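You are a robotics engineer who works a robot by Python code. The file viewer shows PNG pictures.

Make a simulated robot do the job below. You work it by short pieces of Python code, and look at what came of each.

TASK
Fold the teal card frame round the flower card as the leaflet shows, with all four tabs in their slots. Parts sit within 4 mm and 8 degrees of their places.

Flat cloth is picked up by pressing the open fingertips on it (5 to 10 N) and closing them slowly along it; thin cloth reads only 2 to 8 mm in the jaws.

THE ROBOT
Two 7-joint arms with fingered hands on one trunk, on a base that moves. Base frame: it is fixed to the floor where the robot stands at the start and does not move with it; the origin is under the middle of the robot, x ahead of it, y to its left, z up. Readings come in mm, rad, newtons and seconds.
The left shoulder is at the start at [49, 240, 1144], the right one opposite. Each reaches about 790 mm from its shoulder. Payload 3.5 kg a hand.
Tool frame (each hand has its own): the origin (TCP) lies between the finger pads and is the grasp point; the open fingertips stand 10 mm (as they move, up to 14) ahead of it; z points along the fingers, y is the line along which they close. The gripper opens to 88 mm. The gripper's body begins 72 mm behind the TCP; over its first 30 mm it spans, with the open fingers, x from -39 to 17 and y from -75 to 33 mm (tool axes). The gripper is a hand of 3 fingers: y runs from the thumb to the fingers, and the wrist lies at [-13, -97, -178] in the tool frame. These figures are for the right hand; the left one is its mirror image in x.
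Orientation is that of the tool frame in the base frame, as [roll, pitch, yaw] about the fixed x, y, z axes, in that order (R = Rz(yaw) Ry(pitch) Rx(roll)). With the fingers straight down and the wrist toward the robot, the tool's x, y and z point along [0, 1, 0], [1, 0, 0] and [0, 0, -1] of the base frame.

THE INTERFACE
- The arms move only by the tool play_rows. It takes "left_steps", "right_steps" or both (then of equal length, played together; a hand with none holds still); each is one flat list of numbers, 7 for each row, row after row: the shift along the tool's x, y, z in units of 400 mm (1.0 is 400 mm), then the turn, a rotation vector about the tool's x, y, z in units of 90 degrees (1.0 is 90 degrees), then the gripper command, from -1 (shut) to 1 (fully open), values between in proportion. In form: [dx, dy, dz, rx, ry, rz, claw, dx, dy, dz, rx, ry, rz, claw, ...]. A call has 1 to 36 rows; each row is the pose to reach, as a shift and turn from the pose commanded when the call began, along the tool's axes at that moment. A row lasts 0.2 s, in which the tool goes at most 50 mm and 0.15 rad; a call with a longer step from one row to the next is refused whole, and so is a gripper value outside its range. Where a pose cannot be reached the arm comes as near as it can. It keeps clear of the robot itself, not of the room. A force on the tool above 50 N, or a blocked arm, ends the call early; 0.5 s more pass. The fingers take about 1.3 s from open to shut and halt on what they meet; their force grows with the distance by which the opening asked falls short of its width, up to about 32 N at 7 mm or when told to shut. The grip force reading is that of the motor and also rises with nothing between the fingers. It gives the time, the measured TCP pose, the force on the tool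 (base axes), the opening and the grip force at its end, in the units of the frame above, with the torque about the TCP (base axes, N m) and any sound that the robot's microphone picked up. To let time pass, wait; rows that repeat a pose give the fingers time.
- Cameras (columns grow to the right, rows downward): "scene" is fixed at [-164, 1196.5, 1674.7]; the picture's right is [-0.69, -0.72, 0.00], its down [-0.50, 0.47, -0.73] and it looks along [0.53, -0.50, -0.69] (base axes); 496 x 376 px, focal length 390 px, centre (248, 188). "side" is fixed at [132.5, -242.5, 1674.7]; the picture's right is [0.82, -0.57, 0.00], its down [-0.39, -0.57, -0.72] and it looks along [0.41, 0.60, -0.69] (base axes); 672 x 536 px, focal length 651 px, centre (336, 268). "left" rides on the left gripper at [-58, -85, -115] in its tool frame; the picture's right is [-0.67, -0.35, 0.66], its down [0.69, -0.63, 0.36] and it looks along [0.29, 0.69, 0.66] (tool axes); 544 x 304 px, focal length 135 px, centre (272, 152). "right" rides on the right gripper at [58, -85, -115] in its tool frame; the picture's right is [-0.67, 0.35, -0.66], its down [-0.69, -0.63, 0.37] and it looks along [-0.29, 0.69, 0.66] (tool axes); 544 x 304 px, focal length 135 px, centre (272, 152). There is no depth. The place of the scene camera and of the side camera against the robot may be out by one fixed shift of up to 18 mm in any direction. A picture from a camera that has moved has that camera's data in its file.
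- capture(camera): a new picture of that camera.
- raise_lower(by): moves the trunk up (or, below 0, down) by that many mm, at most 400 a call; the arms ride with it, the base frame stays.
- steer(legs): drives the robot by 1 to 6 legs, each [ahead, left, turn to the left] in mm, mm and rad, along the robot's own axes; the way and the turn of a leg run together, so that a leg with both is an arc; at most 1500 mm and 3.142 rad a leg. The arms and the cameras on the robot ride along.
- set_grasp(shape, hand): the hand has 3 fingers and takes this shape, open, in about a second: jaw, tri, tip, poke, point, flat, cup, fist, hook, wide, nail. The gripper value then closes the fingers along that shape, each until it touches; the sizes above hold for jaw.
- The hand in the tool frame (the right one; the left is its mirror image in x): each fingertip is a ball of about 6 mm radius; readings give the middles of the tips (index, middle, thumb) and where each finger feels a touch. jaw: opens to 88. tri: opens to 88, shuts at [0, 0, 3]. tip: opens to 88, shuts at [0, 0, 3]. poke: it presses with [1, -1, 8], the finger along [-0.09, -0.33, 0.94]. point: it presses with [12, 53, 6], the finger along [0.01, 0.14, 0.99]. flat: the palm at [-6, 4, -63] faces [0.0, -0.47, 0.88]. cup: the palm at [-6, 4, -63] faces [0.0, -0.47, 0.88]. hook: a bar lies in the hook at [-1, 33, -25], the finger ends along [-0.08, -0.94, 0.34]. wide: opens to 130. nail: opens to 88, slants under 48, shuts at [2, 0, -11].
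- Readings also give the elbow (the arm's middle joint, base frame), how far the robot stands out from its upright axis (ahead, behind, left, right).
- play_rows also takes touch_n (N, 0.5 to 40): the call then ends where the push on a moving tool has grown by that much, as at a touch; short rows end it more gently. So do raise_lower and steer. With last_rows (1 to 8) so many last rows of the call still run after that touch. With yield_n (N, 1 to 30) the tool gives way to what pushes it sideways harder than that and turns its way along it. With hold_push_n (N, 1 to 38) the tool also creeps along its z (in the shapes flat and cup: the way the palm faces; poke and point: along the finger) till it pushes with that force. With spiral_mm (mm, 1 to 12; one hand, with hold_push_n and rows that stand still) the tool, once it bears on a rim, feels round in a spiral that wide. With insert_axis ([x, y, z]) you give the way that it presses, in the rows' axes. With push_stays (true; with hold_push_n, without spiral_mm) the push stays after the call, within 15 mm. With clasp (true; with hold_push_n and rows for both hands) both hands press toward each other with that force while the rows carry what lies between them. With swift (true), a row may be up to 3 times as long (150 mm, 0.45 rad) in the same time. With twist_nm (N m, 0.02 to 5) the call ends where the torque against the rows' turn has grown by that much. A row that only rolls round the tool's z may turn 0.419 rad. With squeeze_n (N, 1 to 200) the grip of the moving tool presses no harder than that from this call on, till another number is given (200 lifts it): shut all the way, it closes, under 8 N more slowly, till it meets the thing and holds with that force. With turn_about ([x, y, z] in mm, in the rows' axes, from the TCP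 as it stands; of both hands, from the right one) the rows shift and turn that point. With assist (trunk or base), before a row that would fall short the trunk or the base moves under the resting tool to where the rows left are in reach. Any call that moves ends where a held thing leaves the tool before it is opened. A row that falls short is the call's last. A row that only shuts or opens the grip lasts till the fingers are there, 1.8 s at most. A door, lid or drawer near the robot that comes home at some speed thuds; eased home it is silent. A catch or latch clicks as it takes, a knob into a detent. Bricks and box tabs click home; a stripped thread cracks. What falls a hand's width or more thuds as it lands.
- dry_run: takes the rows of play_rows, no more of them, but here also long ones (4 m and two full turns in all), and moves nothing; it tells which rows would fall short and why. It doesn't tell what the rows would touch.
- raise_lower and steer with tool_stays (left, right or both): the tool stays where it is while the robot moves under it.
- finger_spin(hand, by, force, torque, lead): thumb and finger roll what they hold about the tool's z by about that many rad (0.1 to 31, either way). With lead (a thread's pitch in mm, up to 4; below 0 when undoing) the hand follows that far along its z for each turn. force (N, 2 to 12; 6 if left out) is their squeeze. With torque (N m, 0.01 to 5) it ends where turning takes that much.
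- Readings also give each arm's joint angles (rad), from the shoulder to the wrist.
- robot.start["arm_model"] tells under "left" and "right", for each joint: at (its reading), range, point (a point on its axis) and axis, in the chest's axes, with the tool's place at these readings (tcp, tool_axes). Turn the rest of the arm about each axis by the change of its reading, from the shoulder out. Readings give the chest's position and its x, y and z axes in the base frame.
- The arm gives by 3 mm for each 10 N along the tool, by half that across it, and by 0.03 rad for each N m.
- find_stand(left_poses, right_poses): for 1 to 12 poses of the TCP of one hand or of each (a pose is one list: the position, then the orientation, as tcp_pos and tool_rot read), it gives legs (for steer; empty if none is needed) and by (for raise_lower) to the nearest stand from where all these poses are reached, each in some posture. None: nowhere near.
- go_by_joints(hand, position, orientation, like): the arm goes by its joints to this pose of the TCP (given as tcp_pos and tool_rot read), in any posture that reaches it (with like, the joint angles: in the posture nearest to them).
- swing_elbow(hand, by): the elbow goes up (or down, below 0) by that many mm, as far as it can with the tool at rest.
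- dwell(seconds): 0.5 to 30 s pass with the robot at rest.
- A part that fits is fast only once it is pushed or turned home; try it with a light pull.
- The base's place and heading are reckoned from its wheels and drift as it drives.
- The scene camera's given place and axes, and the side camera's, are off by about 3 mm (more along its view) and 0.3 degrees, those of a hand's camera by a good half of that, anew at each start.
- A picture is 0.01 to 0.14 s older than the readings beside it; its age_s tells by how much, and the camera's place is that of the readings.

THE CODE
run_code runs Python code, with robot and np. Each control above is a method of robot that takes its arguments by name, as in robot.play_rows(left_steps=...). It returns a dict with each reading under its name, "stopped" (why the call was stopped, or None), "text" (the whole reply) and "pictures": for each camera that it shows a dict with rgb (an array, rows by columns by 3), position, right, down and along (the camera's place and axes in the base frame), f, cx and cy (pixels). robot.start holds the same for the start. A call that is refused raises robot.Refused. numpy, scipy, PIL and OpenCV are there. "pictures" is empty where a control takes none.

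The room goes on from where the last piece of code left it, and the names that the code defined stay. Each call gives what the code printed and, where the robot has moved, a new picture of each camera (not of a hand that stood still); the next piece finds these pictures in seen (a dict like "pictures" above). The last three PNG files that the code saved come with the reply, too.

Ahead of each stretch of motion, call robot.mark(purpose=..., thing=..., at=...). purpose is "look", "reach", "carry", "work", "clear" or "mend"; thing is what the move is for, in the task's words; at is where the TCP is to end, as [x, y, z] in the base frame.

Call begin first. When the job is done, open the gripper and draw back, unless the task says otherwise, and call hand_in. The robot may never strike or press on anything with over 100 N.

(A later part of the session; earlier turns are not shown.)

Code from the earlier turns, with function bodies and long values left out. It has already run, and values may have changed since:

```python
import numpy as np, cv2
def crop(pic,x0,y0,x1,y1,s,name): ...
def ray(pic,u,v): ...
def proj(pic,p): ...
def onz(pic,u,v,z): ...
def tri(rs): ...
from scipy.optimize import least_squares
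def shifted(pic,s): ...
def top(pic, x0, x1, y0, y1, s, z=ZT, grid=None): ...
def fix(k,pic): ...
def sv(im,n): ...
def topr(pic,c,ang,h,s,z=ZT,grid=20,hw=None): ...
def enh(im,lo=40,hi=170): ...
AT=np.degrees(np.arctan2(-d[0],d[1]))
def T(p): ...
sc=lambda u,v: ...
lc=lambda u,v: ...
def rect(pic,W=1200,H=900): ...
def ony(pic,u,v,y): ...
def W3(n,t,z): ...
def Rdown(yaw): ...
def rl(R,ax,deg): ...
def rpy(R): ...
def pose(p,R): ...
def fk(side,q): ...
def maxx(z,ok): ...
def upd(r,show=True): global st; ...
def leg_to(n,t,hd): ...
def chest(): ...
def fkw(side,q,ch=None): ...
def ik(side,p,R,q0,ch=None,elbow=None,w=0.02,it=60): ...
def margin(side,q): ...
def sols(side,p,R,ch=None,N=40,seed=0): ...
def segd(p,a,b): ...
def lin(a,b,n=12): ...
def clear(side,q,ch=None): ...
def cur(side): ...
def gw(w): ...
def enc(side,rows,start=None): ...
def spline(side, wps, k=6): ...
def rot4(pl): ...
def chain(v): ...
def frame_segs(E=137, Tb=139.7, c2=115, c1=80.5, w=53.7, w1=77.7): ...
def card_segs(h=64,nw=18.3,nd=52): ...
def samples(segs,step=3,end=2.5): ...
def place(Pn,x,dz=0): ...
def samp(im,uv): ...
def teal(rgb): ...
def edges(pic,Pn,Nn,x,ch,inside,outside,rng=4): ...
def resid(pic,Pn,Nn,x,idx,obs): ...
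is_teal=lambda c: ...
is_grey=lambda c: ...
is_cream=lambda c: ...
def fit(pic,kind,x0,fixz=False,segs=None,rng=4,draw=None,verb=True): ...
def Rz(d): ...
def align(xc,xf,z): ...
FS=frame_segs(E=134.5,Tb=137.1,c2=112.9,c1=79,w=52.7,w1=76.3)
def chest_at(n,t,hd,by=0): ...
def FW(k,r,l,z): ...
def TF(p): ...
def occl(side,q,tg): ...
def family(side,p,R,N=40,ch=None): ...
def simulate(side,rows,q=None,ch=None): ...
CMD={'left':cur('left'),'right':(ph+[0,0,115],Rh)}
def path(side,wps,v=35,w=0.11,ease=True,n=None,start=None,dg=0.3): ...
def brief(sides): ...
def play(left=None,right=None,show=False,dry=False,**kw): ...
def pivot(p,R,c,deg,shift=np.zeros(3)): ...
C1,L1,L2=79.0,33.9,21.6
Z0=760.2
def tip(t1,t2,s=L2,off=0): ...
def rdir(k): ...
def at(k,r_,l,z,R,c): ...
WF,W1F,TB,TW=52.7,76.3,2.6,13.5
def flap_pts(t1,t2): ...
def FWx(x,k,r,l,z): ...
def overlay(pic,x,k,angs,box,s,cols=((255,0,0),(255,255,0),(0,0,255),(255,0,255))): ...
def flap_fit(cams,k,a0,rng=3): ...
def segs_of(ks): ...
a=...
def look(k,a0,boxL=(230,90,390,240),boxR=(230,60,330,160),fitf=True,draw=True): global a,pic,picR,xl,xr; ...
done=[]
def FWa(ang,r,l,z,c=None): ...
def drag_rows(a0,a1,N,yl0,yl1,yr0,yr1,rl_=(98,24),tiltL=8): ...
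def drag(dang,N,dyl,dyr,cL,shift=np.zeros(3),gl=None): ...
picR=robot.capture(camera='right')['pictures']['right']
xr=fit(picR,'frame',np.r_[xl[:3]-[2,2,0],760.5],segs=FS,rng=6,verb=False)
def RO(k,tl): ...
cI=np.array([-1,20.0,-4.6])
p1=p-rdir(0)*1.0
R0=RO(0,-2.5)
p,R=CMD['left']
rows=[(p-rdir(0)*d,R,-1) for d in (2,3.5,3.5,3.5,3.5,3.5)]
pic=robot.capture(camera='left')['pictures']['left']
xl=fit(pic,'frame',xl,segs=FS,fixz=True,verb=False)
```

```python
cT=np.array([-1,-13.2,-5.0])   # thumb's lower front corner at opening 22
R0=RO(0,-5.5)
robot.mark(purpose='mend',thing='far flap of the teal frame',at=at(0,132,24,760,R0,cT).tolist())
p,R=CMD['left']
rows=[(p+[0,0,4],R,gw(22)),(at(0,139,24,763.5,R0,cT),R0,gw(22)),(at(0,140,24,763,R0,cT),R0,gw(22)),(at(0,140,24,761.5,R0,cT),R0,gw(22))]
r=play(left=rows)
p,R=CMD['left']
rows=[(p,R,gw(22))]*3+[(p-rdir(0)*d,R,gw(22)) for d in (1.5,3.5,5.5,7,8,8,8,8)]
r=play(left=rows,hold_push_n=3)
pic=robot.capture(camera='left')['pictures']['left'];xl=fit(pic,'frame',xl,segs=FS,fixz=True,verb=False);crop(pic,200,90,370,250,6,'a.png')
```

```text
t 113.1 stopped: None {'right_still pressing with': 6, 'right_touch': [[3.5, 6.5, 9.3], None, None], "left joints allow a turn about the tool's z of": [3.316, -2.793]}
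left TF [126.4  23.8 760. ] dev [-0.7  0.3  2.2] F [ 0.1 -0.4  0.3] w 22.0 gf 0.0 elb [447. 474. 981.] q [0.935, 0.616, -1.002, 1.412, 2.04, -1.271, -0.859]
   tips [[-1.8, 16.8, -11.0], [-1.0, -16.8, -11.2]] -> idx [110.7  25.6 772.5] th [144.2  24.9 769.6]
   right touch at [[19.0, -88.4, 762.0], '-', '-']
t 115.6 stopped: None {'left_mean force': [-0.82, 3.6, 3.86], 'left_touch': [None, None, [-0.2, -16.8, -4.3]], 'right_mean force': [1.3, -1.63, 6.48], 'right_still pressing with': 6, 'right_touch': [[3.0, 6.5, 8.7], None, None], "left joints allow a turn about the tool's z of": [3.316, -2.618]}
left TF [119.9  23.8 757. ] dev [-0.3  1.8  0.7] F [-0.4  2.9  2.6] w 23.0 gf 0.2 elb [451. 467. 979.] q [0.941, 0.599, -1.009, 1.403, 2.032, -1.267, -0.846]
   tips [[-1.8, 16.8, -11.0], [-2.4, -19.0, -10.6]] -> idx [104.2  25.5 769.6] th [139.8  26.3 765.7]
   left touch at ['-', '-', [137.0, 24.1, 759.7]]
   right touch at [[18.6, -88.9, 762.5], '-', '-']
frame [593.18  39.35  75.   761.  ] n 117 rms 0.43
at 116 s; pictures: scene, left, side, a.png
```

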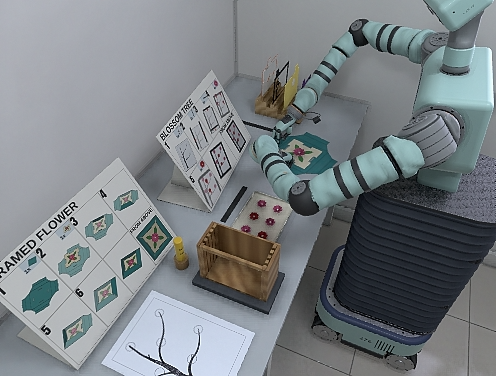

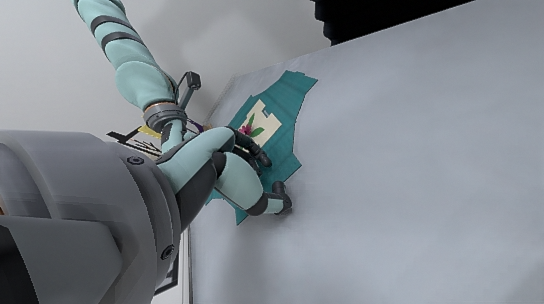

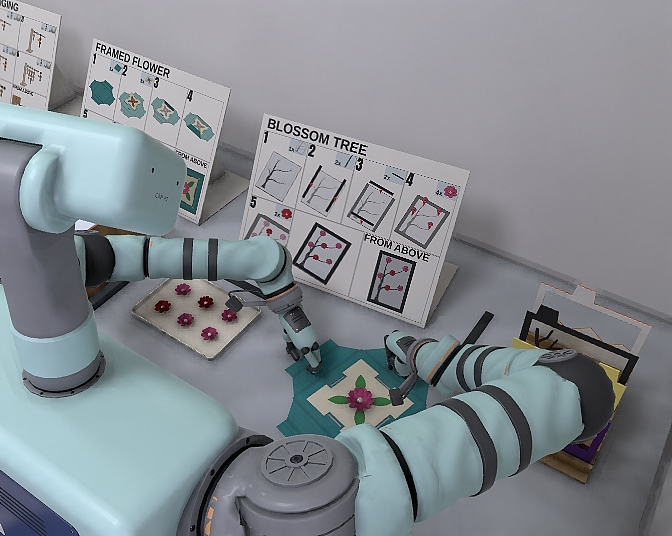

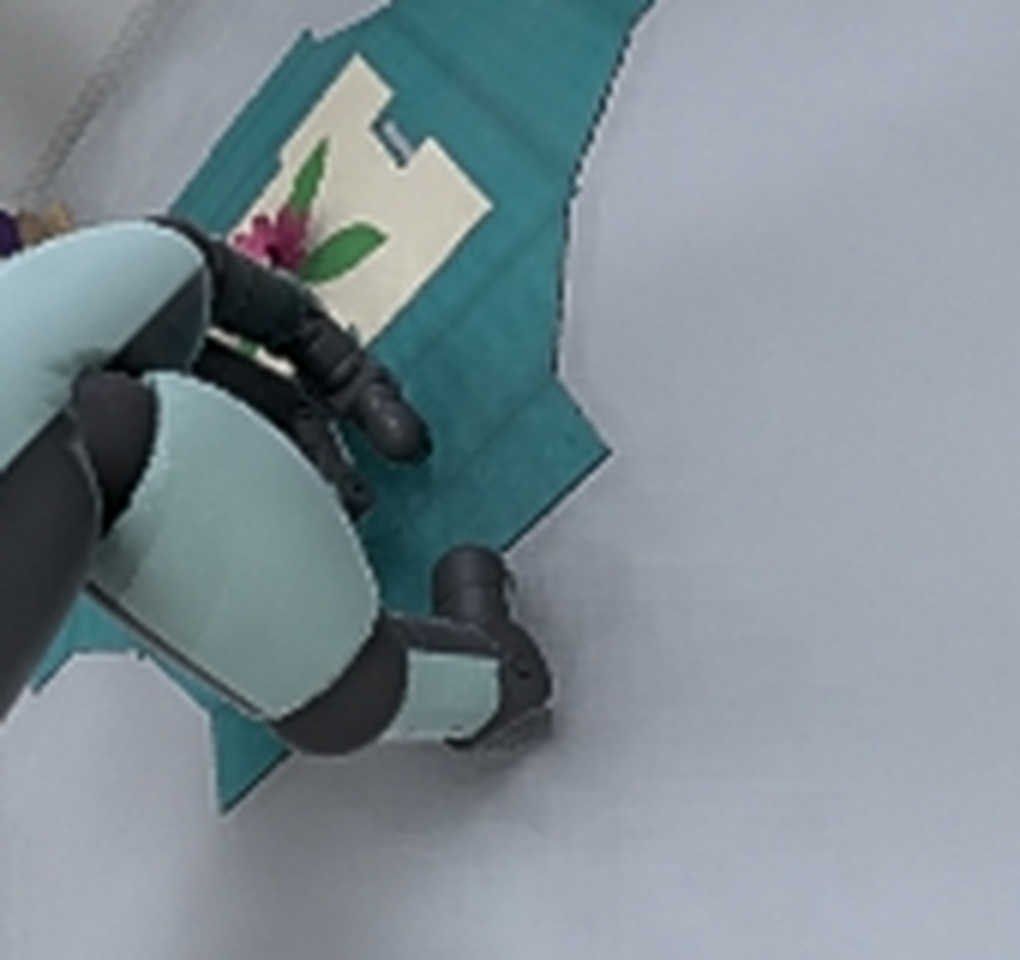

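```python
FC=xl[:2].copy();FA=xl[2]
robot.mark(purpose='work',thing='far flap of the teal frame',at=FW(0,122,24,763).tolist())
p,R=CMD['left'];cI2=np.array([-1.8,13.6,-4.4])
p1,R1=pivot(p,R,cT,3.5)
rows=[(*pivot(p,R,cT,2),gw(22)),(p1,R1,gw(22))]+[(*pivot(p1,R1,cI2,a_,-rdir(0)*min(2.5,a_*.12)),gw(22)) for a_ in (2,5,8,12,16,20,24,27,27,27,27)]
r=play(left=rows,hold_push_n=5)
def look(k,a0,boxL=(200,90,370,250),boxR=(130,0,290,130),draw=True):
    global pic,picR,xl,xr,a,FC,FA
    pic=robot.capture(camera='left')['pictures']['left'];picR=robot.capture(camera='right')['pictures']['right']
    oth=segs_of([i for i in range(4) if i!=k and i not in done])
    try: xr=fit(picR,'frame',xr,segs=oth,verb=False);fit(picR,'card',np.r_[xr[:3],762],verb=False)
    except Exception as e: print('no right fit')
    try: xl=fit(pic,'frame',xl,segs=oth,verb=False,fixz=True)
    except Exception as e: print('no left fit')
    try: a=flap_fit([(pic,xl),(picR,xr)],k,a0,rng=5)
    except Exception as e: print('no flap fit',e);a=a0
    sv(overlay(pic,xl,k,[a] if draw else [],boxL,6),'a.png');sv(overlay(picR,xr,k,[a] if draw else [],boxR,7),'b.png')
xr=np.r_[xl[:3]+[2.8,-.8,0],761.3]
look(0,(0,25))
```

```text
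t 118.6 stopped: None {'left_mean force': [-3.35, 7.65, 13.81], 'left_touch': [[-0.2, 32.0, -9.2], None, [1.8, -11.4, -5.5]], 'right_mean force': [2.08, -1.47, 6.66], 'right_still pressing with': 6, 'right_touch': [[3.2, 6.5, 9.7], None, None], "left joints allow a turn about the tool's z of": [1.571, -2.618]}
left TF [120.2  20.3 766.5] dev [0.3 1.9 2.6] F [-0.1  6.9 11.9] w 20.1 gf 0.1 elb [ 498.  422. 1028.] q [1.21, 0.515, -1.297, 1.496, 1.726, -1.45, -0.264]
   tips [[-2.0, 16.5, -9.9], [-1.8, -15.7, -13.0]] -> idx [101.1  22.8 768.6] th [129.1  21.9 784.9]
   left touch at [[87.3, 21.3, 761.5], '-', [128.2, 18.3, 776.3]]
   right touch at [[18.9, -89.0, 761.5], '-', '-']
frame [596.19  34.76  76.62 761.84] n 51 rms 0.15
card [597.52  35.07  77.1  762.27] n 99 rms 0.16
frame [593.74  34.48  76.45 761.  ] n 111 rms 0.69
flap 0 angles [-0.17 43.59] tip [128.59 774.94] n [26, 39] rms 0.73
at 119 s; pictures: scene, left, side, a.png, b.png
```

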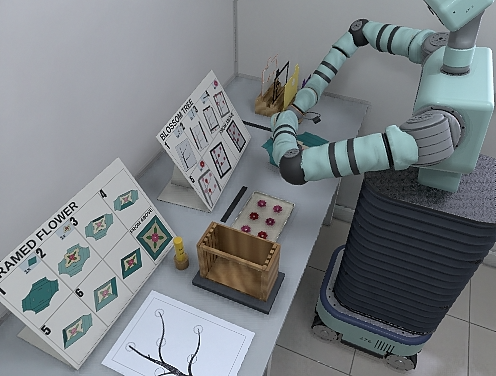

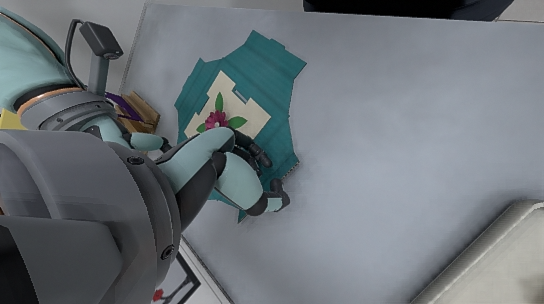

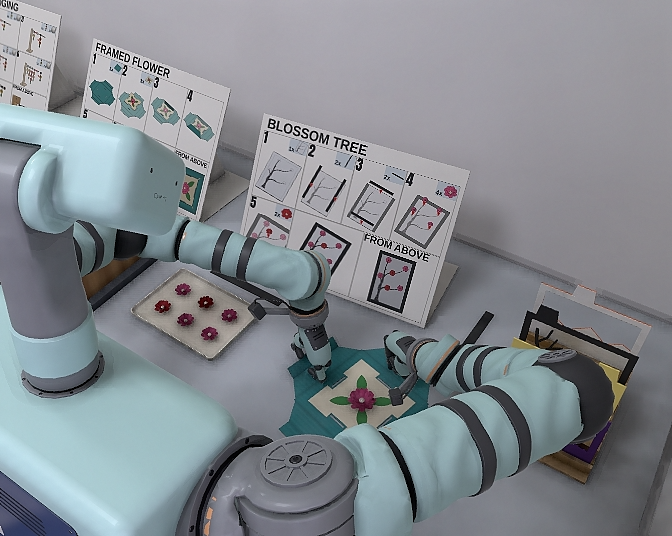

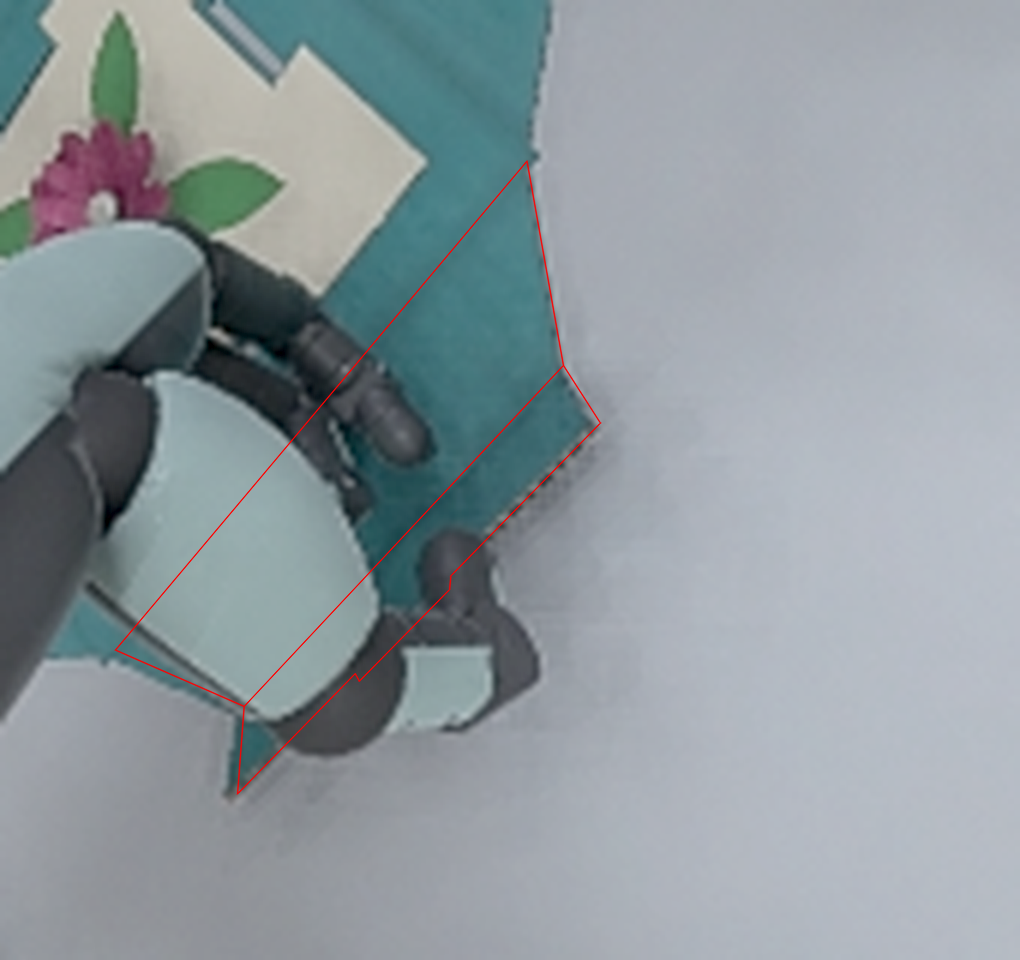

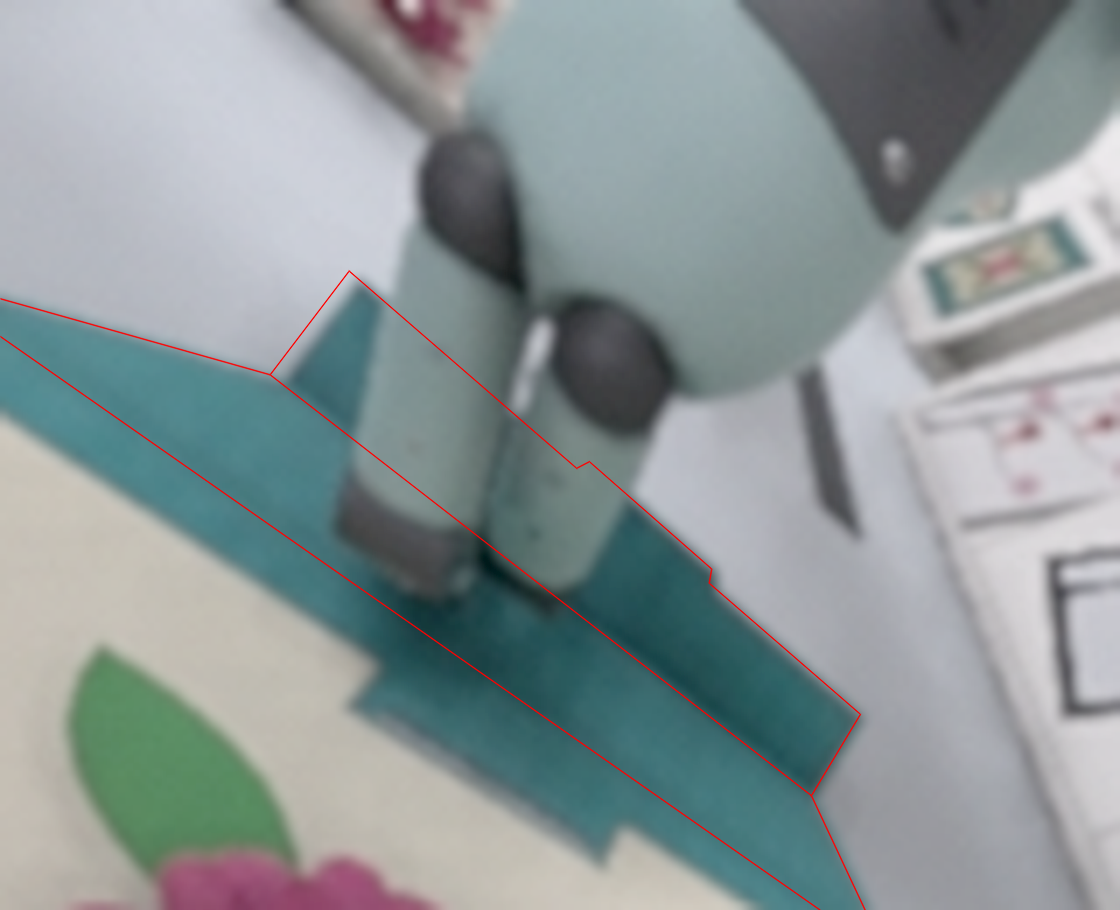

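```python
FC=xl[:2].copy();FA=xl[2]
p,R=cur('left');cE=np.array([1.8,-11.4,-5.5]);e0=p+R@cE;t0=tip(0,44);R=CMD['left'][1]
rows=[]
for (t1,t2,s_),tl in zip(((0,48,21.2),(0,55,21),(1,63,20.8),(2,72,20.6),(3,82,20.3),(3,92,19.8),(3,100,19.2)),(3,6,8,10,10,10,10)):
    d=tip(t1,t2,s_)-t0;R2=rl(R,'x',-tl);rows.append((e0+rdir(0)*d[0]+[0,0,d[1]]-R2@cE,R2,gw(22)))
r=play(left=rows+[rows[-1]]*4)
look(0,(3,100))
```

```text
t 121.1 stopped: None {'left_mean force': [0.17, -0.3, -0.1], 'right_mean force': [0.54, -0.01, 6.27], 'right_still pressing with': 6, 'right_touch': [[3.2, 5.6, 9.2], None, None], "left joints allow a turn about the tool's z of": [2.094, -2.618]}
left TF [102.1  19.4 773.7] dev [-0.8 -1.6  0.2] F [ 0.3 -0.  -1. ] w 22.6 gf 0.1 elb [ 487.  433. 1020.] q [1.157, 0.527, -1.22, 1.506, 1.773, -1.367, -0.37]
   tips [[-2.0, 16.7, -11.7], [-2.4, -17.5, -12.3]] -> idx [ 83.1  22.4 780.6] th [115.9  21.2 790.1]
   right touch at [[20.3, -87.5, 761.9], '-', '-']
frame [595.62  34.56  76.79 762.17] n 51 rms 0.17
card [597.45  35.06  77.1  762.4 ] n 101 rms 0.15
frame [594.35  33.56  77.   761.  ] n 112 rms 0.83
flap 0 angles [  3.5  112.75] tip [103.28 781.64] n [23, 30] rms 1.14
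at 121 s; pictures: scene, left, side, a.png, b.png
```

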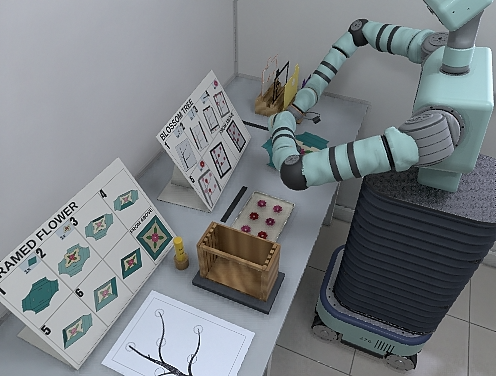

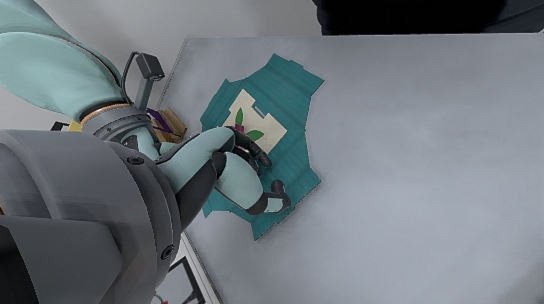

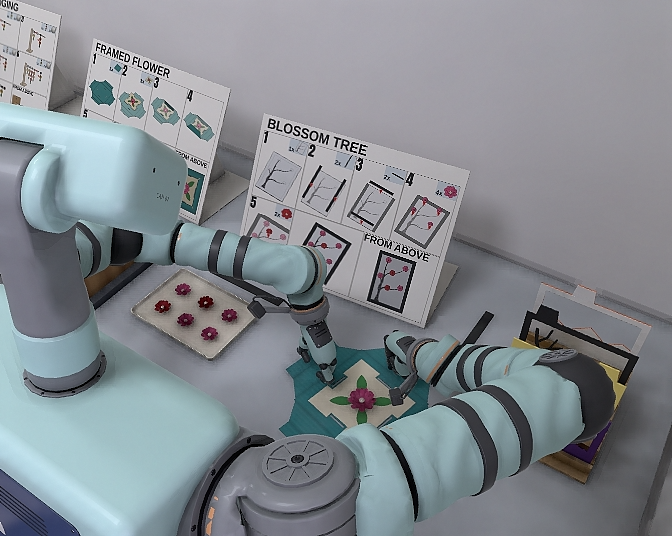

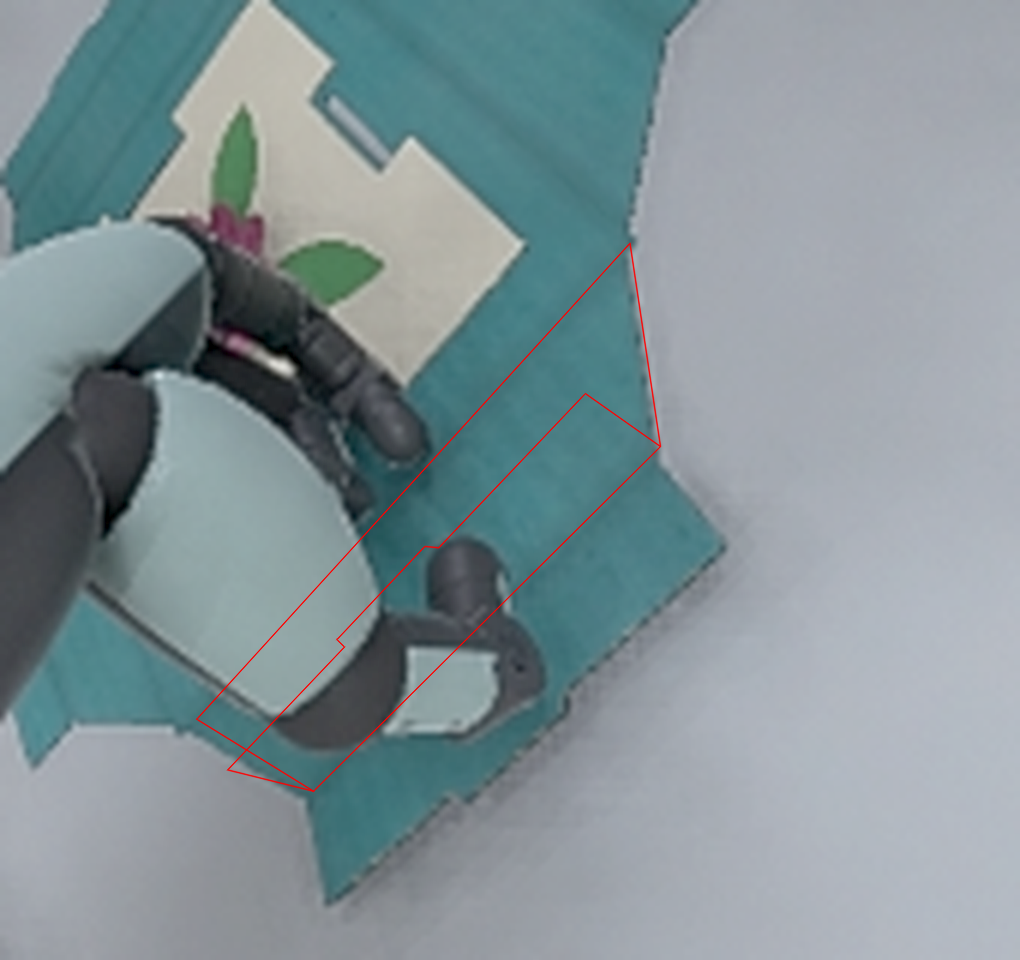

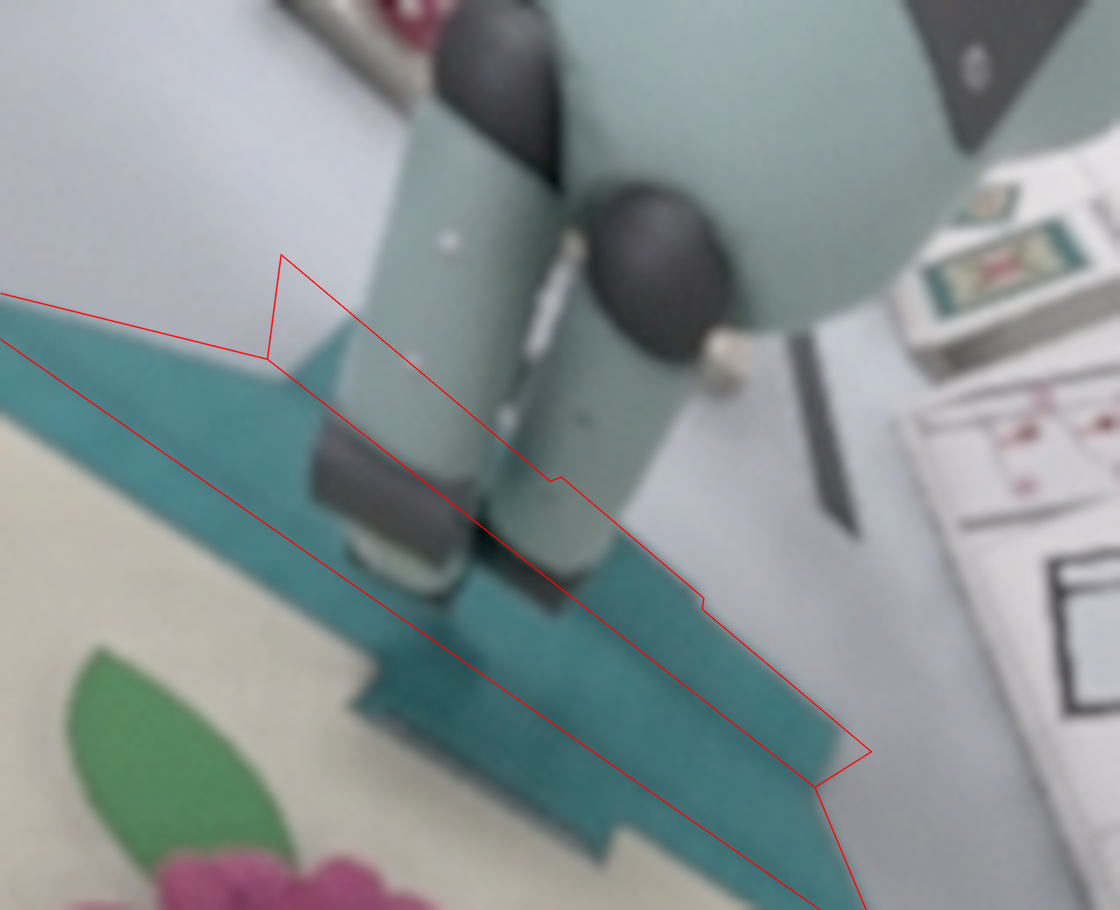

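```python
a=flap_fit([(pic,xl)],0,(0,20),rng=6);a=flap_fit([(picR,xr)],0,(0,20),rng=6);a=flap_fit([(pic,xl),(picR,xr)],0,(0,20),rng=6)
sv(overlay(pic,xl,0,[(0,0),a],(200,90,370,250),6),'a.png');sv(overlay(picR,xr,0,[(0,0),a],(130,0,290,130),7),'b.png')
```

```text
flap 0 angles [ 11.08 -11.36] tip [133.87 766.61] n [47] rms 0.96
flap 0 angles [-0.34 21.69] tip [133.02 767.86] n [33] rms 0.49
flap 0 angles [ 8.3 -1.9] tip [134.01 767.5 ] n [48, 30] rms 1.09
at 121 s; pictures: a.png, b.png
```

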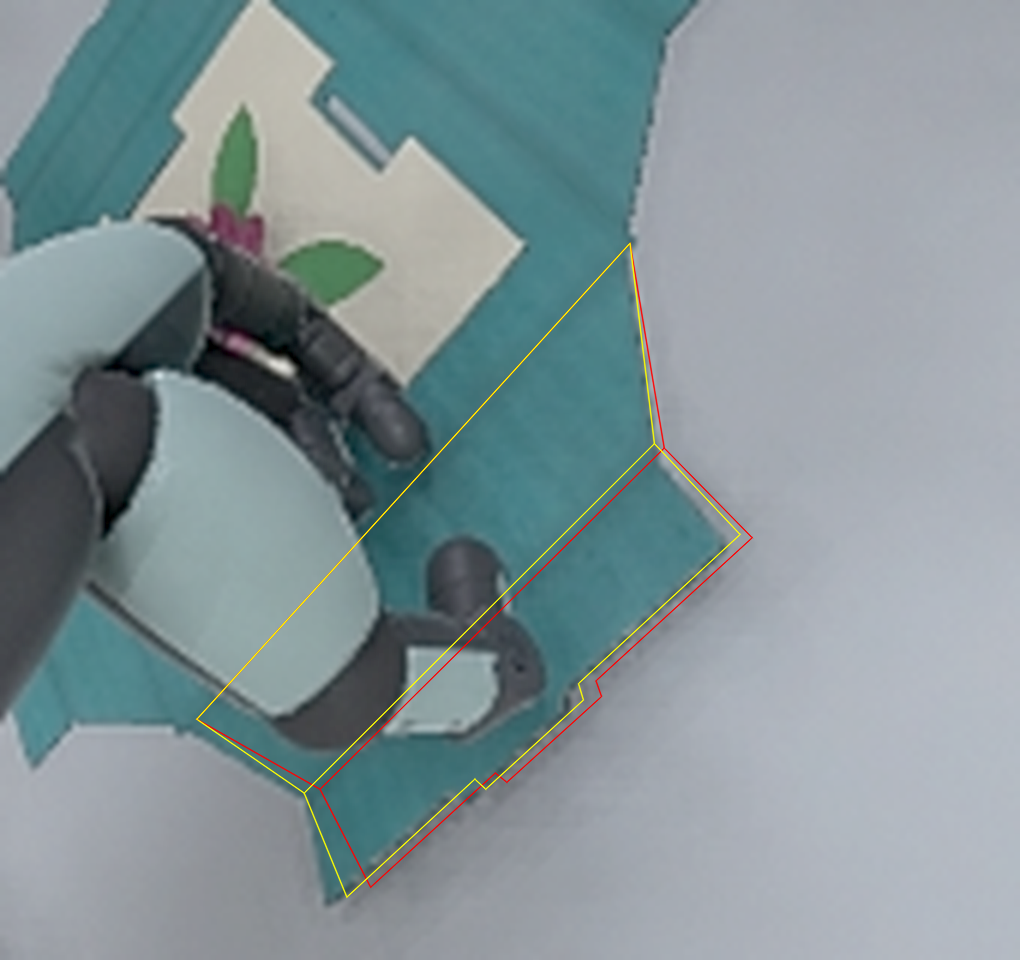

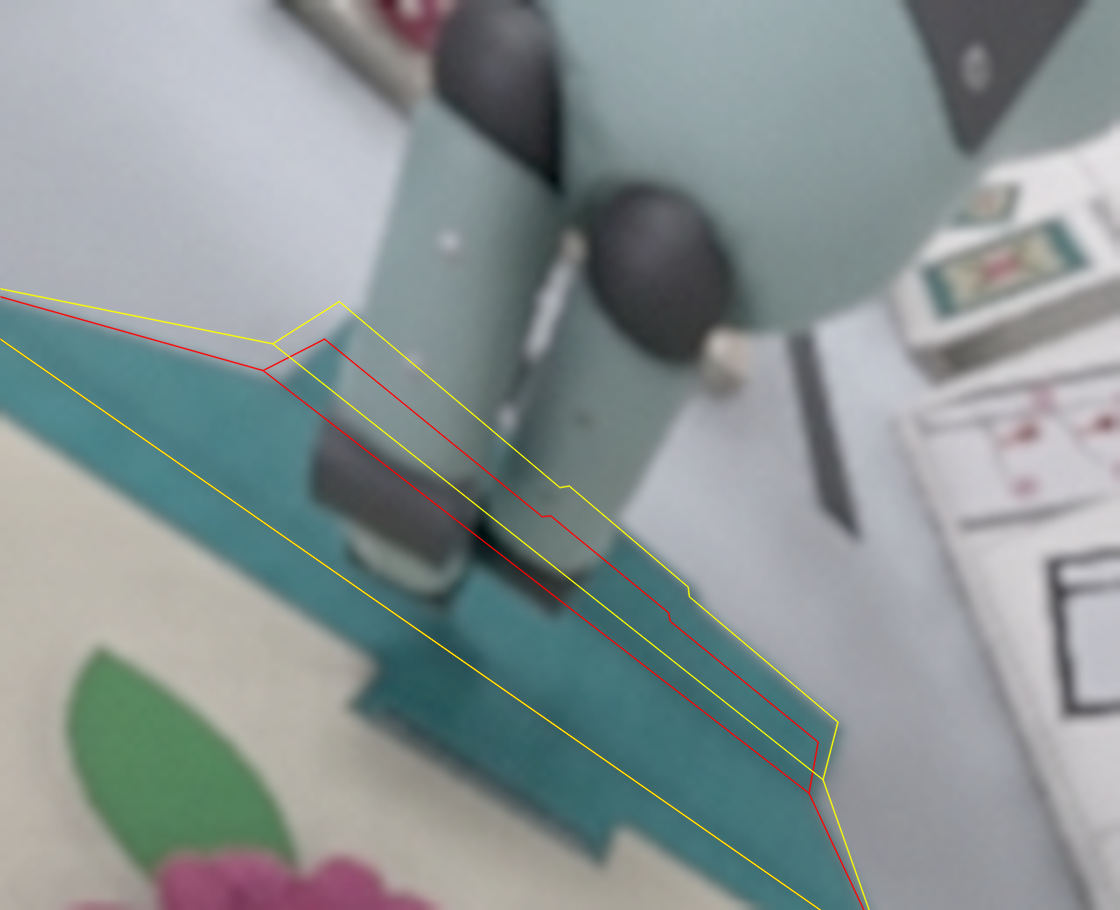

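```python
ANG={k:(0,0) for k in range(4)}
def model_pts(x,angs):
    out=[];tg=[];kk=[]
    for k in range(4):
        Q=np.array([FWx(x,k,*q) for q in flap_pts(*angs[k])])+[0,0,0.75]*np.array([0,0,0])
        for i,n_ in ((0,9),(1,5),(2,9),(4,6),(6,9),(7,5),(8,9)):
            for u in np.linspace(.12,.88,n_): out.append(Q[i]*(1-u)+Q[i+1]*u);tg.append(out[-1]+(Q[i+1]-Q[i])*.01);kk.append(k)
        Q=np.array([FWx(x,k,*q,Z0) for q in ((C1,-W1F),(C1,W1F))])
        if angs[k][0]>100:
            for u in np.linspace(.05,.95,24): out.append(Q[0]*(1-u)+Q[1]*u);tg.append(out[-1]+(Q[1]-Q[0])*.01);kk.append(k)
    return np.array(out),np.array(tg),np.array(kk)
def find_edges(pic,Q,Q2,g):
    uv=proj(pic,Q);d=proj(pic,Q2)-uv;d/=np.linalg.norm(d,axis=1)[:,None]+1e-9;nr=np.c_[d[:,1],-d[:,0]]
    us=np.linspace(-g-2,g+2,33);UV=uv[:,None]+nr[:,None]*us[None,:,None];front=(Q-np.array(pic['position']))@np.array(pic['along'])>20
    rg=np.stack([samp(pic['rgb'][...,c].astype(float),UV) for c in range(3)],-1);idx=[];ob=[]
    for i in range(len(Q)):
        if not front[i] or np.isnan(rg[i]).any():continue
        A_,B_=rg[i,:3].mean(0),rg[i,-3:].mean(0);bg=lambda c:is_grey(c) or is_cream(c)
        if not((is_teal(A_) and bg(B_)) or (is_teal(B_) and bg(A_))):continue
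        f=(rg[i,:,0]-B_[0])/(A_[0]-B_[0]);j=np.where((f[:-1]>=.5)&(f[1:]<.5))[0]
        if len(j)!=1:continue
        j=j[0];w=(f[j]-.5)/(f[j]-f[j+1]);idx.append(i);ob.append(UV[i,j]*(1-w)+UV[i,j+1]*w)
    return np.array(idx,int),np.array(ob).reshape(-1,2),nr
def jfit(pic,x0,k=None,a0=None,rng=4,nm='',fix1=False,zprior=761.8):
    v=np.r_[x0,a0 if k is not None else []].astype(float)
    def mp(v):
        an=dict(ANG)
        if k is not None: an[k]=(a0[0] if fix1 else v[4],v[5])
        return model_pts(v[:4],an)
    for it in range(4):
        Q,Q2,kk=mp(v);idx,ob,nr=find_edges(pic,Q,Q2,rng if it==0 else 1.5)
        fn=lambda v:np.r_[((proj(pic,mp(v)[0][idx])-ob)*nr[idx]).sum(1),(v[3]-zprior)*.4,(v[4:]-(a0 if k is not None else 0))*.01]
        v=least_squares(fn,v,loss='soft_l1',f_scale=.3,max_nfev=12).x
    print(nm,'pose',v[:4],'angles',v[4:],'tip',tip(*v[4:]) if k is not None else '','n',np.bincount(kk[idx],minlength=4),'rms px',fn(v).std().round(2));return v
v=jfit(pic,[595,34,77,761.8],0,(0,21),nm='L');xl=v[:4];vr=jfit(picR,xr,0,(0,21),nm='R')
sv(overlay(pic,xl,0,[v[4:]],(200,90,370,250),6),'a.png')
```

```text
L pose [595.69  35.17  76.51 763.93] angles [ 0.85 20.15] tip [133.06 768.45] n [50 52 45 17] rms px 0.22
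R pose [596.8   35.33  76.29 762.56] angles [-1.3 21.8] tip [133.12 767.  ] n [39  7  0 32] rms px 0.15
at 121 s; pictures: a.png
```

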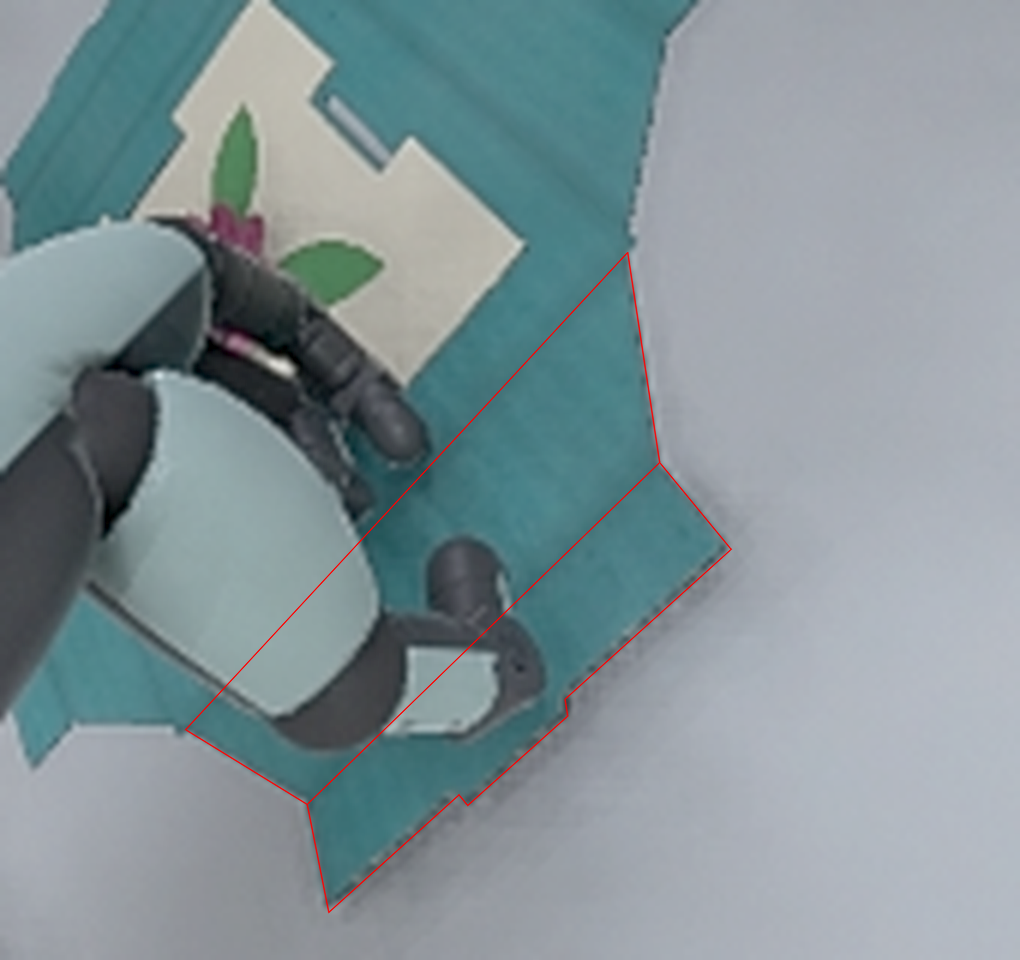

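```python
FC=xl[:2].copy();FA=xl[2]
cTH=np.array([-1.5,-17,-11.7]);LAT=24
def th(k,r_,z,tl,w=22,l=None):
    R=RO(k,tl);c=np.array([-1.5,-(w+12.3)/2,-11.7]);return (FW(k,r_,LAT if l is None else l,z)-R@c,R,gw(w))
def thp(k,t1,t2,s_,off,tl,w=22):
    q=tip(t1,t2,s_,off);return th(k,q[0],q[1],tl,w)
robot.mark(purpose='mend',thing='far flap of the teal frame',at=th(0,141,767,-6)[0].tolist())
rows=[th(0,122,789,12),th(0,134,785,6),th(0,143,777,-1),th(0,144,769.5,-6),th(0,142.5,767.2,-6),th(0,141,767,-6)]
rows+=[th(0,138.8,767.2,-6),th(0,136.8,769,-6),th(0,134.8,771.5,-5),th(0,132.3,774,-4),thp(0,6,52,20.3,6.9,-3),thp(0,12,62,19.5,6.9,-2),thp(0,19,72,18.5,6.9,0)]
for q in rows: print(TF(q[0]+q[1]@cTH).round(1))
r=play(left=rows+[rows[-1]]*4)
def look(k,a0,boxL=(200,90,370,250),boxR=(130,0,290,130),rng=4,useR=True):
    global pic,picR,xl,xr,a,FC,FA
    pic=robot.capture(camera='left')['pictures']['left'];picR=robot.capture(camera='right')['pictures']['right']
    v=jfit(pic,xl,k,a0,nm='L',rng=rng,zprior=763);xl=v[:4];a=v[4:];ar=a
    if useR:
        try: vr=jfit(picR,xr,k,a,nm='R',rng=rng);xr=vr[:4];ar=vr[4:]
        except Exception as e: print('no right fit')
    sv(overlay(pic,xl,k,[a],boxL,6),'a.png');sv(overlay(picR,xr,k,[ar],boxR,7),'b.png')
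xr=vr[:4]
look(0,(17,72))
```

```text
[121.9  24.  789. ]
[133.9  24.  785. ]
[142.9  24.  777. ]
[143.9  24.  769.5]
[142.4  24.  767.2]
[140.9  24.  767. ]
[138.7  24.  767.2]
[136.7  24.  769. ]
[134.7  24.  771.5]
[132.2  24.  774. ]
[129.2  24.  777.3]
[124.   24.  784.1]
[117.5  24.  789.9]
t 125.0 stopped: None {'left_mean force': [-1.08, 2.03, -0.31], 'left_touch': [[-4.6, 14.3, -4.5], None, [-1.0, -13.3, -15.2]], 'right_mean force': [0.51, -1.54, 6.7], 'right_still pressing with': 6, 'right_touch': [[3.2, 6.0, 9.5], None, None], "left joints allow a turn about the tool's z of": [3.491, -2.618]}
left TF [ 97.8  21.2 777.3] dev [ 0.6 -2.9 -0.9] F [-0.1  2.8 -0.1] w 21.6 gf 0.1 elb [461. 460. 996.] q [1.014, 0.593, -1.079, 1.52, 1.887, -1.227, -0.593]
   tips [[-1.8, 16.5, -9.7], [-1.2, -18.1, -11.9]] -> idx [ 81.4  23.  787.1] th [116.   22.4 789.1]
   left touch at [[83.5, 25.8, 781.9], '-', [111.2, 22.2, 792.4]]
   right touch at [[19.4, -85.6, 761.6], '-', '-']
L pose [612.73  10.22  78.94 747.3 ] angles [ 25.2  104.05] tip [ 96.01 791.36] n [11  0  7 22] rms px 1.12
R pose [595.69  31.62  78.18 762.48] angles [35.64 91.76] tip [ 93.43 797.11] n [14  0  0 32] rms px 0.38
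at 125 s; pictures: scene, left, side, a.png, b.png
```

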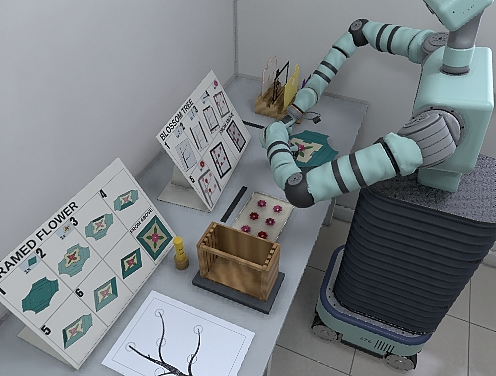

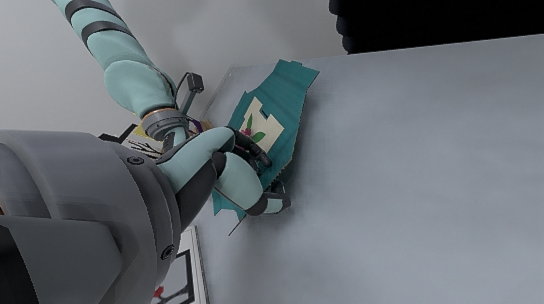

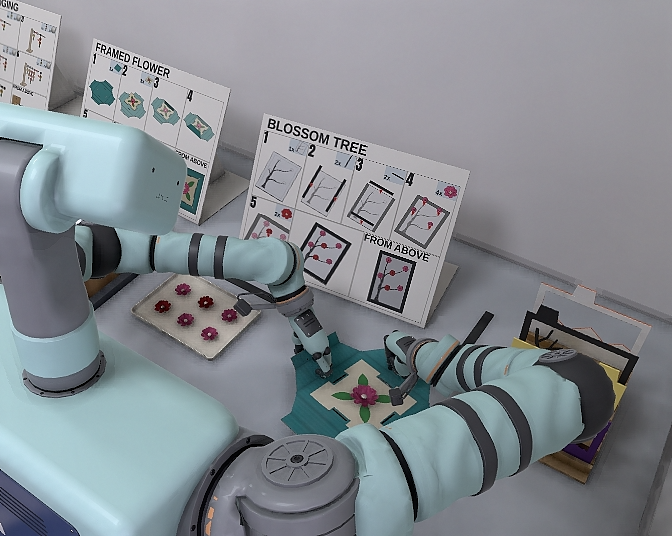

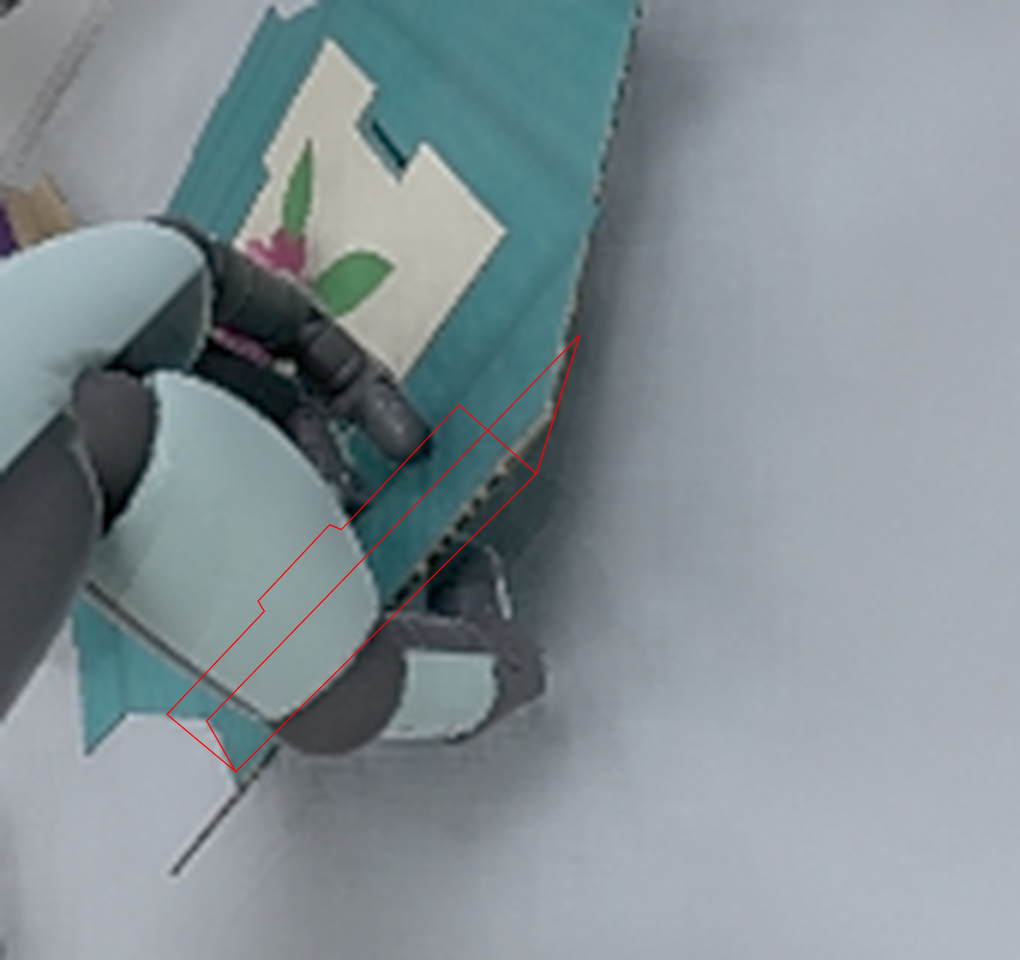

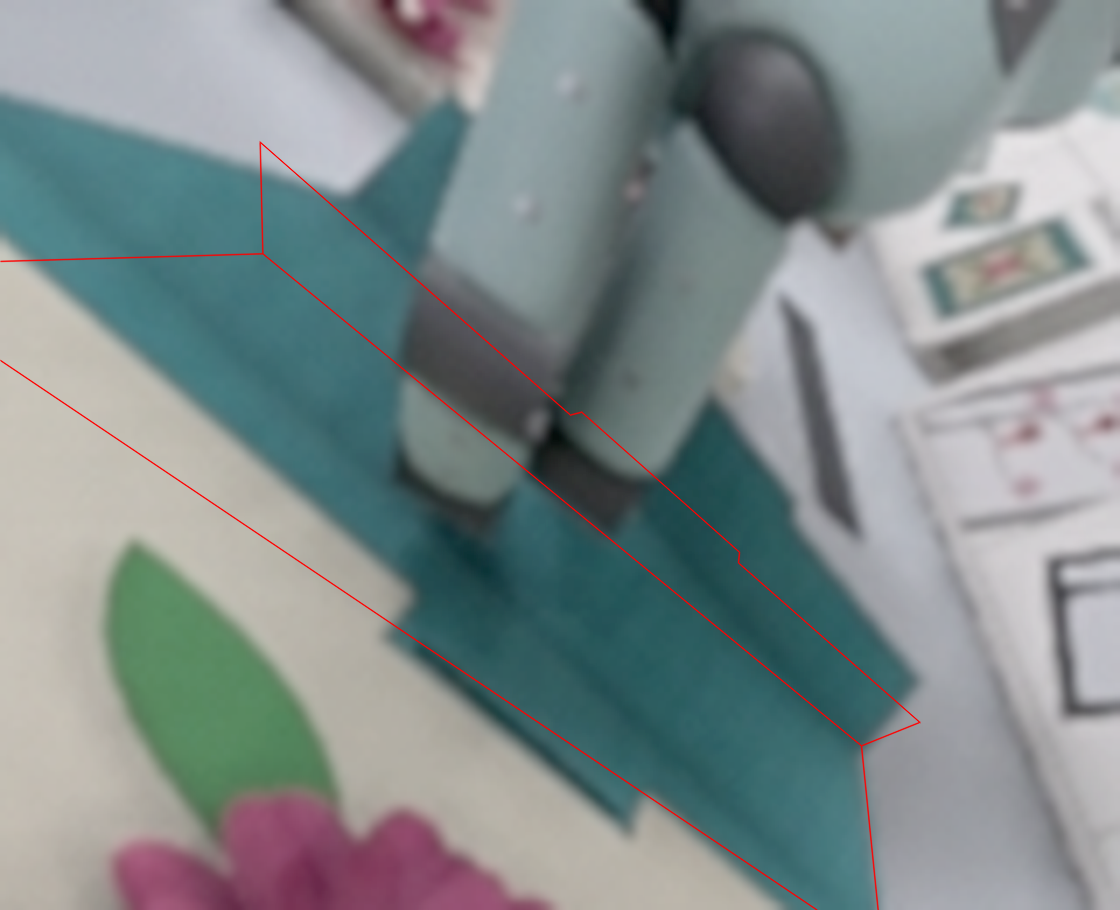

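```python
robot.mark(purpose='mend',thing='teal frame (lower it, hold it at the middle)',at=FW(0,3,-34,775).tolist())
rowsL=[th(0,118,786,0),th(0,119,780.5,-1),th(0,120,775,-2),th(0,121,771,-3),th(0,122,769.5,-4),th(0,123,769,-4)]
r=play(left=rowsL)
pR,RR=cur('right')[0],CMD['right'][1];CMD['right']=(pR+[0,0,-1.5],RR);cR=np.array([3.2,4,8.6])
rowsR=path('right',spline('right',[(pR+[0,0,14],RR,1),(FW(0,0,-35,776)-RR@cR,RR,1),(FW(0,0,-35,770)-RR@cR,RR,1)]),v=14)
r=play(right=rowsR)
xl=np.array([594,29,79,763.]);xr=np.array([595,29,79,762.5])
pic=robot.capture(camera='left')['pictures']['left'];picR=robot.capture(camera='right')['pictures']['right']
sv(enh(topr(pic,W3(*FC,0)[:2],AT+FA,170,3,z=762),10,170),'c.png')
look(0,(0,40),rng=6)
```

```text
t 126.7 stopped: None {'left_touch': [[-4.6, 13.6, -5.4], None, [-1.6, -12.1, -16.4]], 'right_still pressing with': 6, 'right_touch': [[3.6, 5.5, 9.3], None, None], "left joints allow a turn about the tool's z of": [3.491, -2.443]}
left TF [103.6  21.8 758.5] dev [ 0.3 -1.6 -0. ] F [-0.6 -0.9  1.2] w 22.0 gf 0.0 elb [450. 460. 979.] q [0.955, 0.578, -1.044, 1.456, 1.925, -1.204, -0.723]
   tips [[-2.0, 16.6, -10.5], [-2.4, -16.5, -11.7]] -> idx [ 87.7  23.9 770.1] th [120.8  24.3 769.1]
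   left touch at [[90.4, 26.4, 764.8], '-', [116.7, 23.5, 774.1]]
   right touch at [[18.7, -85.0, 761.8], '-', '-']
t 128.5 stopped: None {'left_touch': [[-4.6, 13.4, -5.1], None, [-1.8, -14.6, -15.0]], "right joints allow a turn about the tool's z of": [2.443, -4.887]}
right TF [ -5.1 -36.5 775.9] dev [ 0.7  1.2 -1.7] F [ 0.4 -0.9  0.3] w 0.0 gf 0.0 elb [ 490. -277. 1146.] q [1.517, 0.944, -2.051, 1.843, -0.417, -0.3, 2.107]
   tips [[2.1, 1.5, 2.2], [5.7, -2.0, -35.2]] -> idx [ -2.6 -35.2 774. ] th [-11.9 -27.9 809.9]
   left touch at [[91.0, 26.3, 764.5], '-', [119.6, 23.5, 772.5]]
L pose [595.11  34.78  77.26 762.98] angles [ 8.45 37.11] tip [127.66 780.6 ] n [19 52 34 14] rms px 0.26
R pose [595.6   33.12  77.19 761.99] angles [11.67 24.35] tip [129.67 779.76] n [43 25  8 25] rms px 0.2
at 129 s; pictures: scene, right, left, side, c.png, a.png, b.png
```

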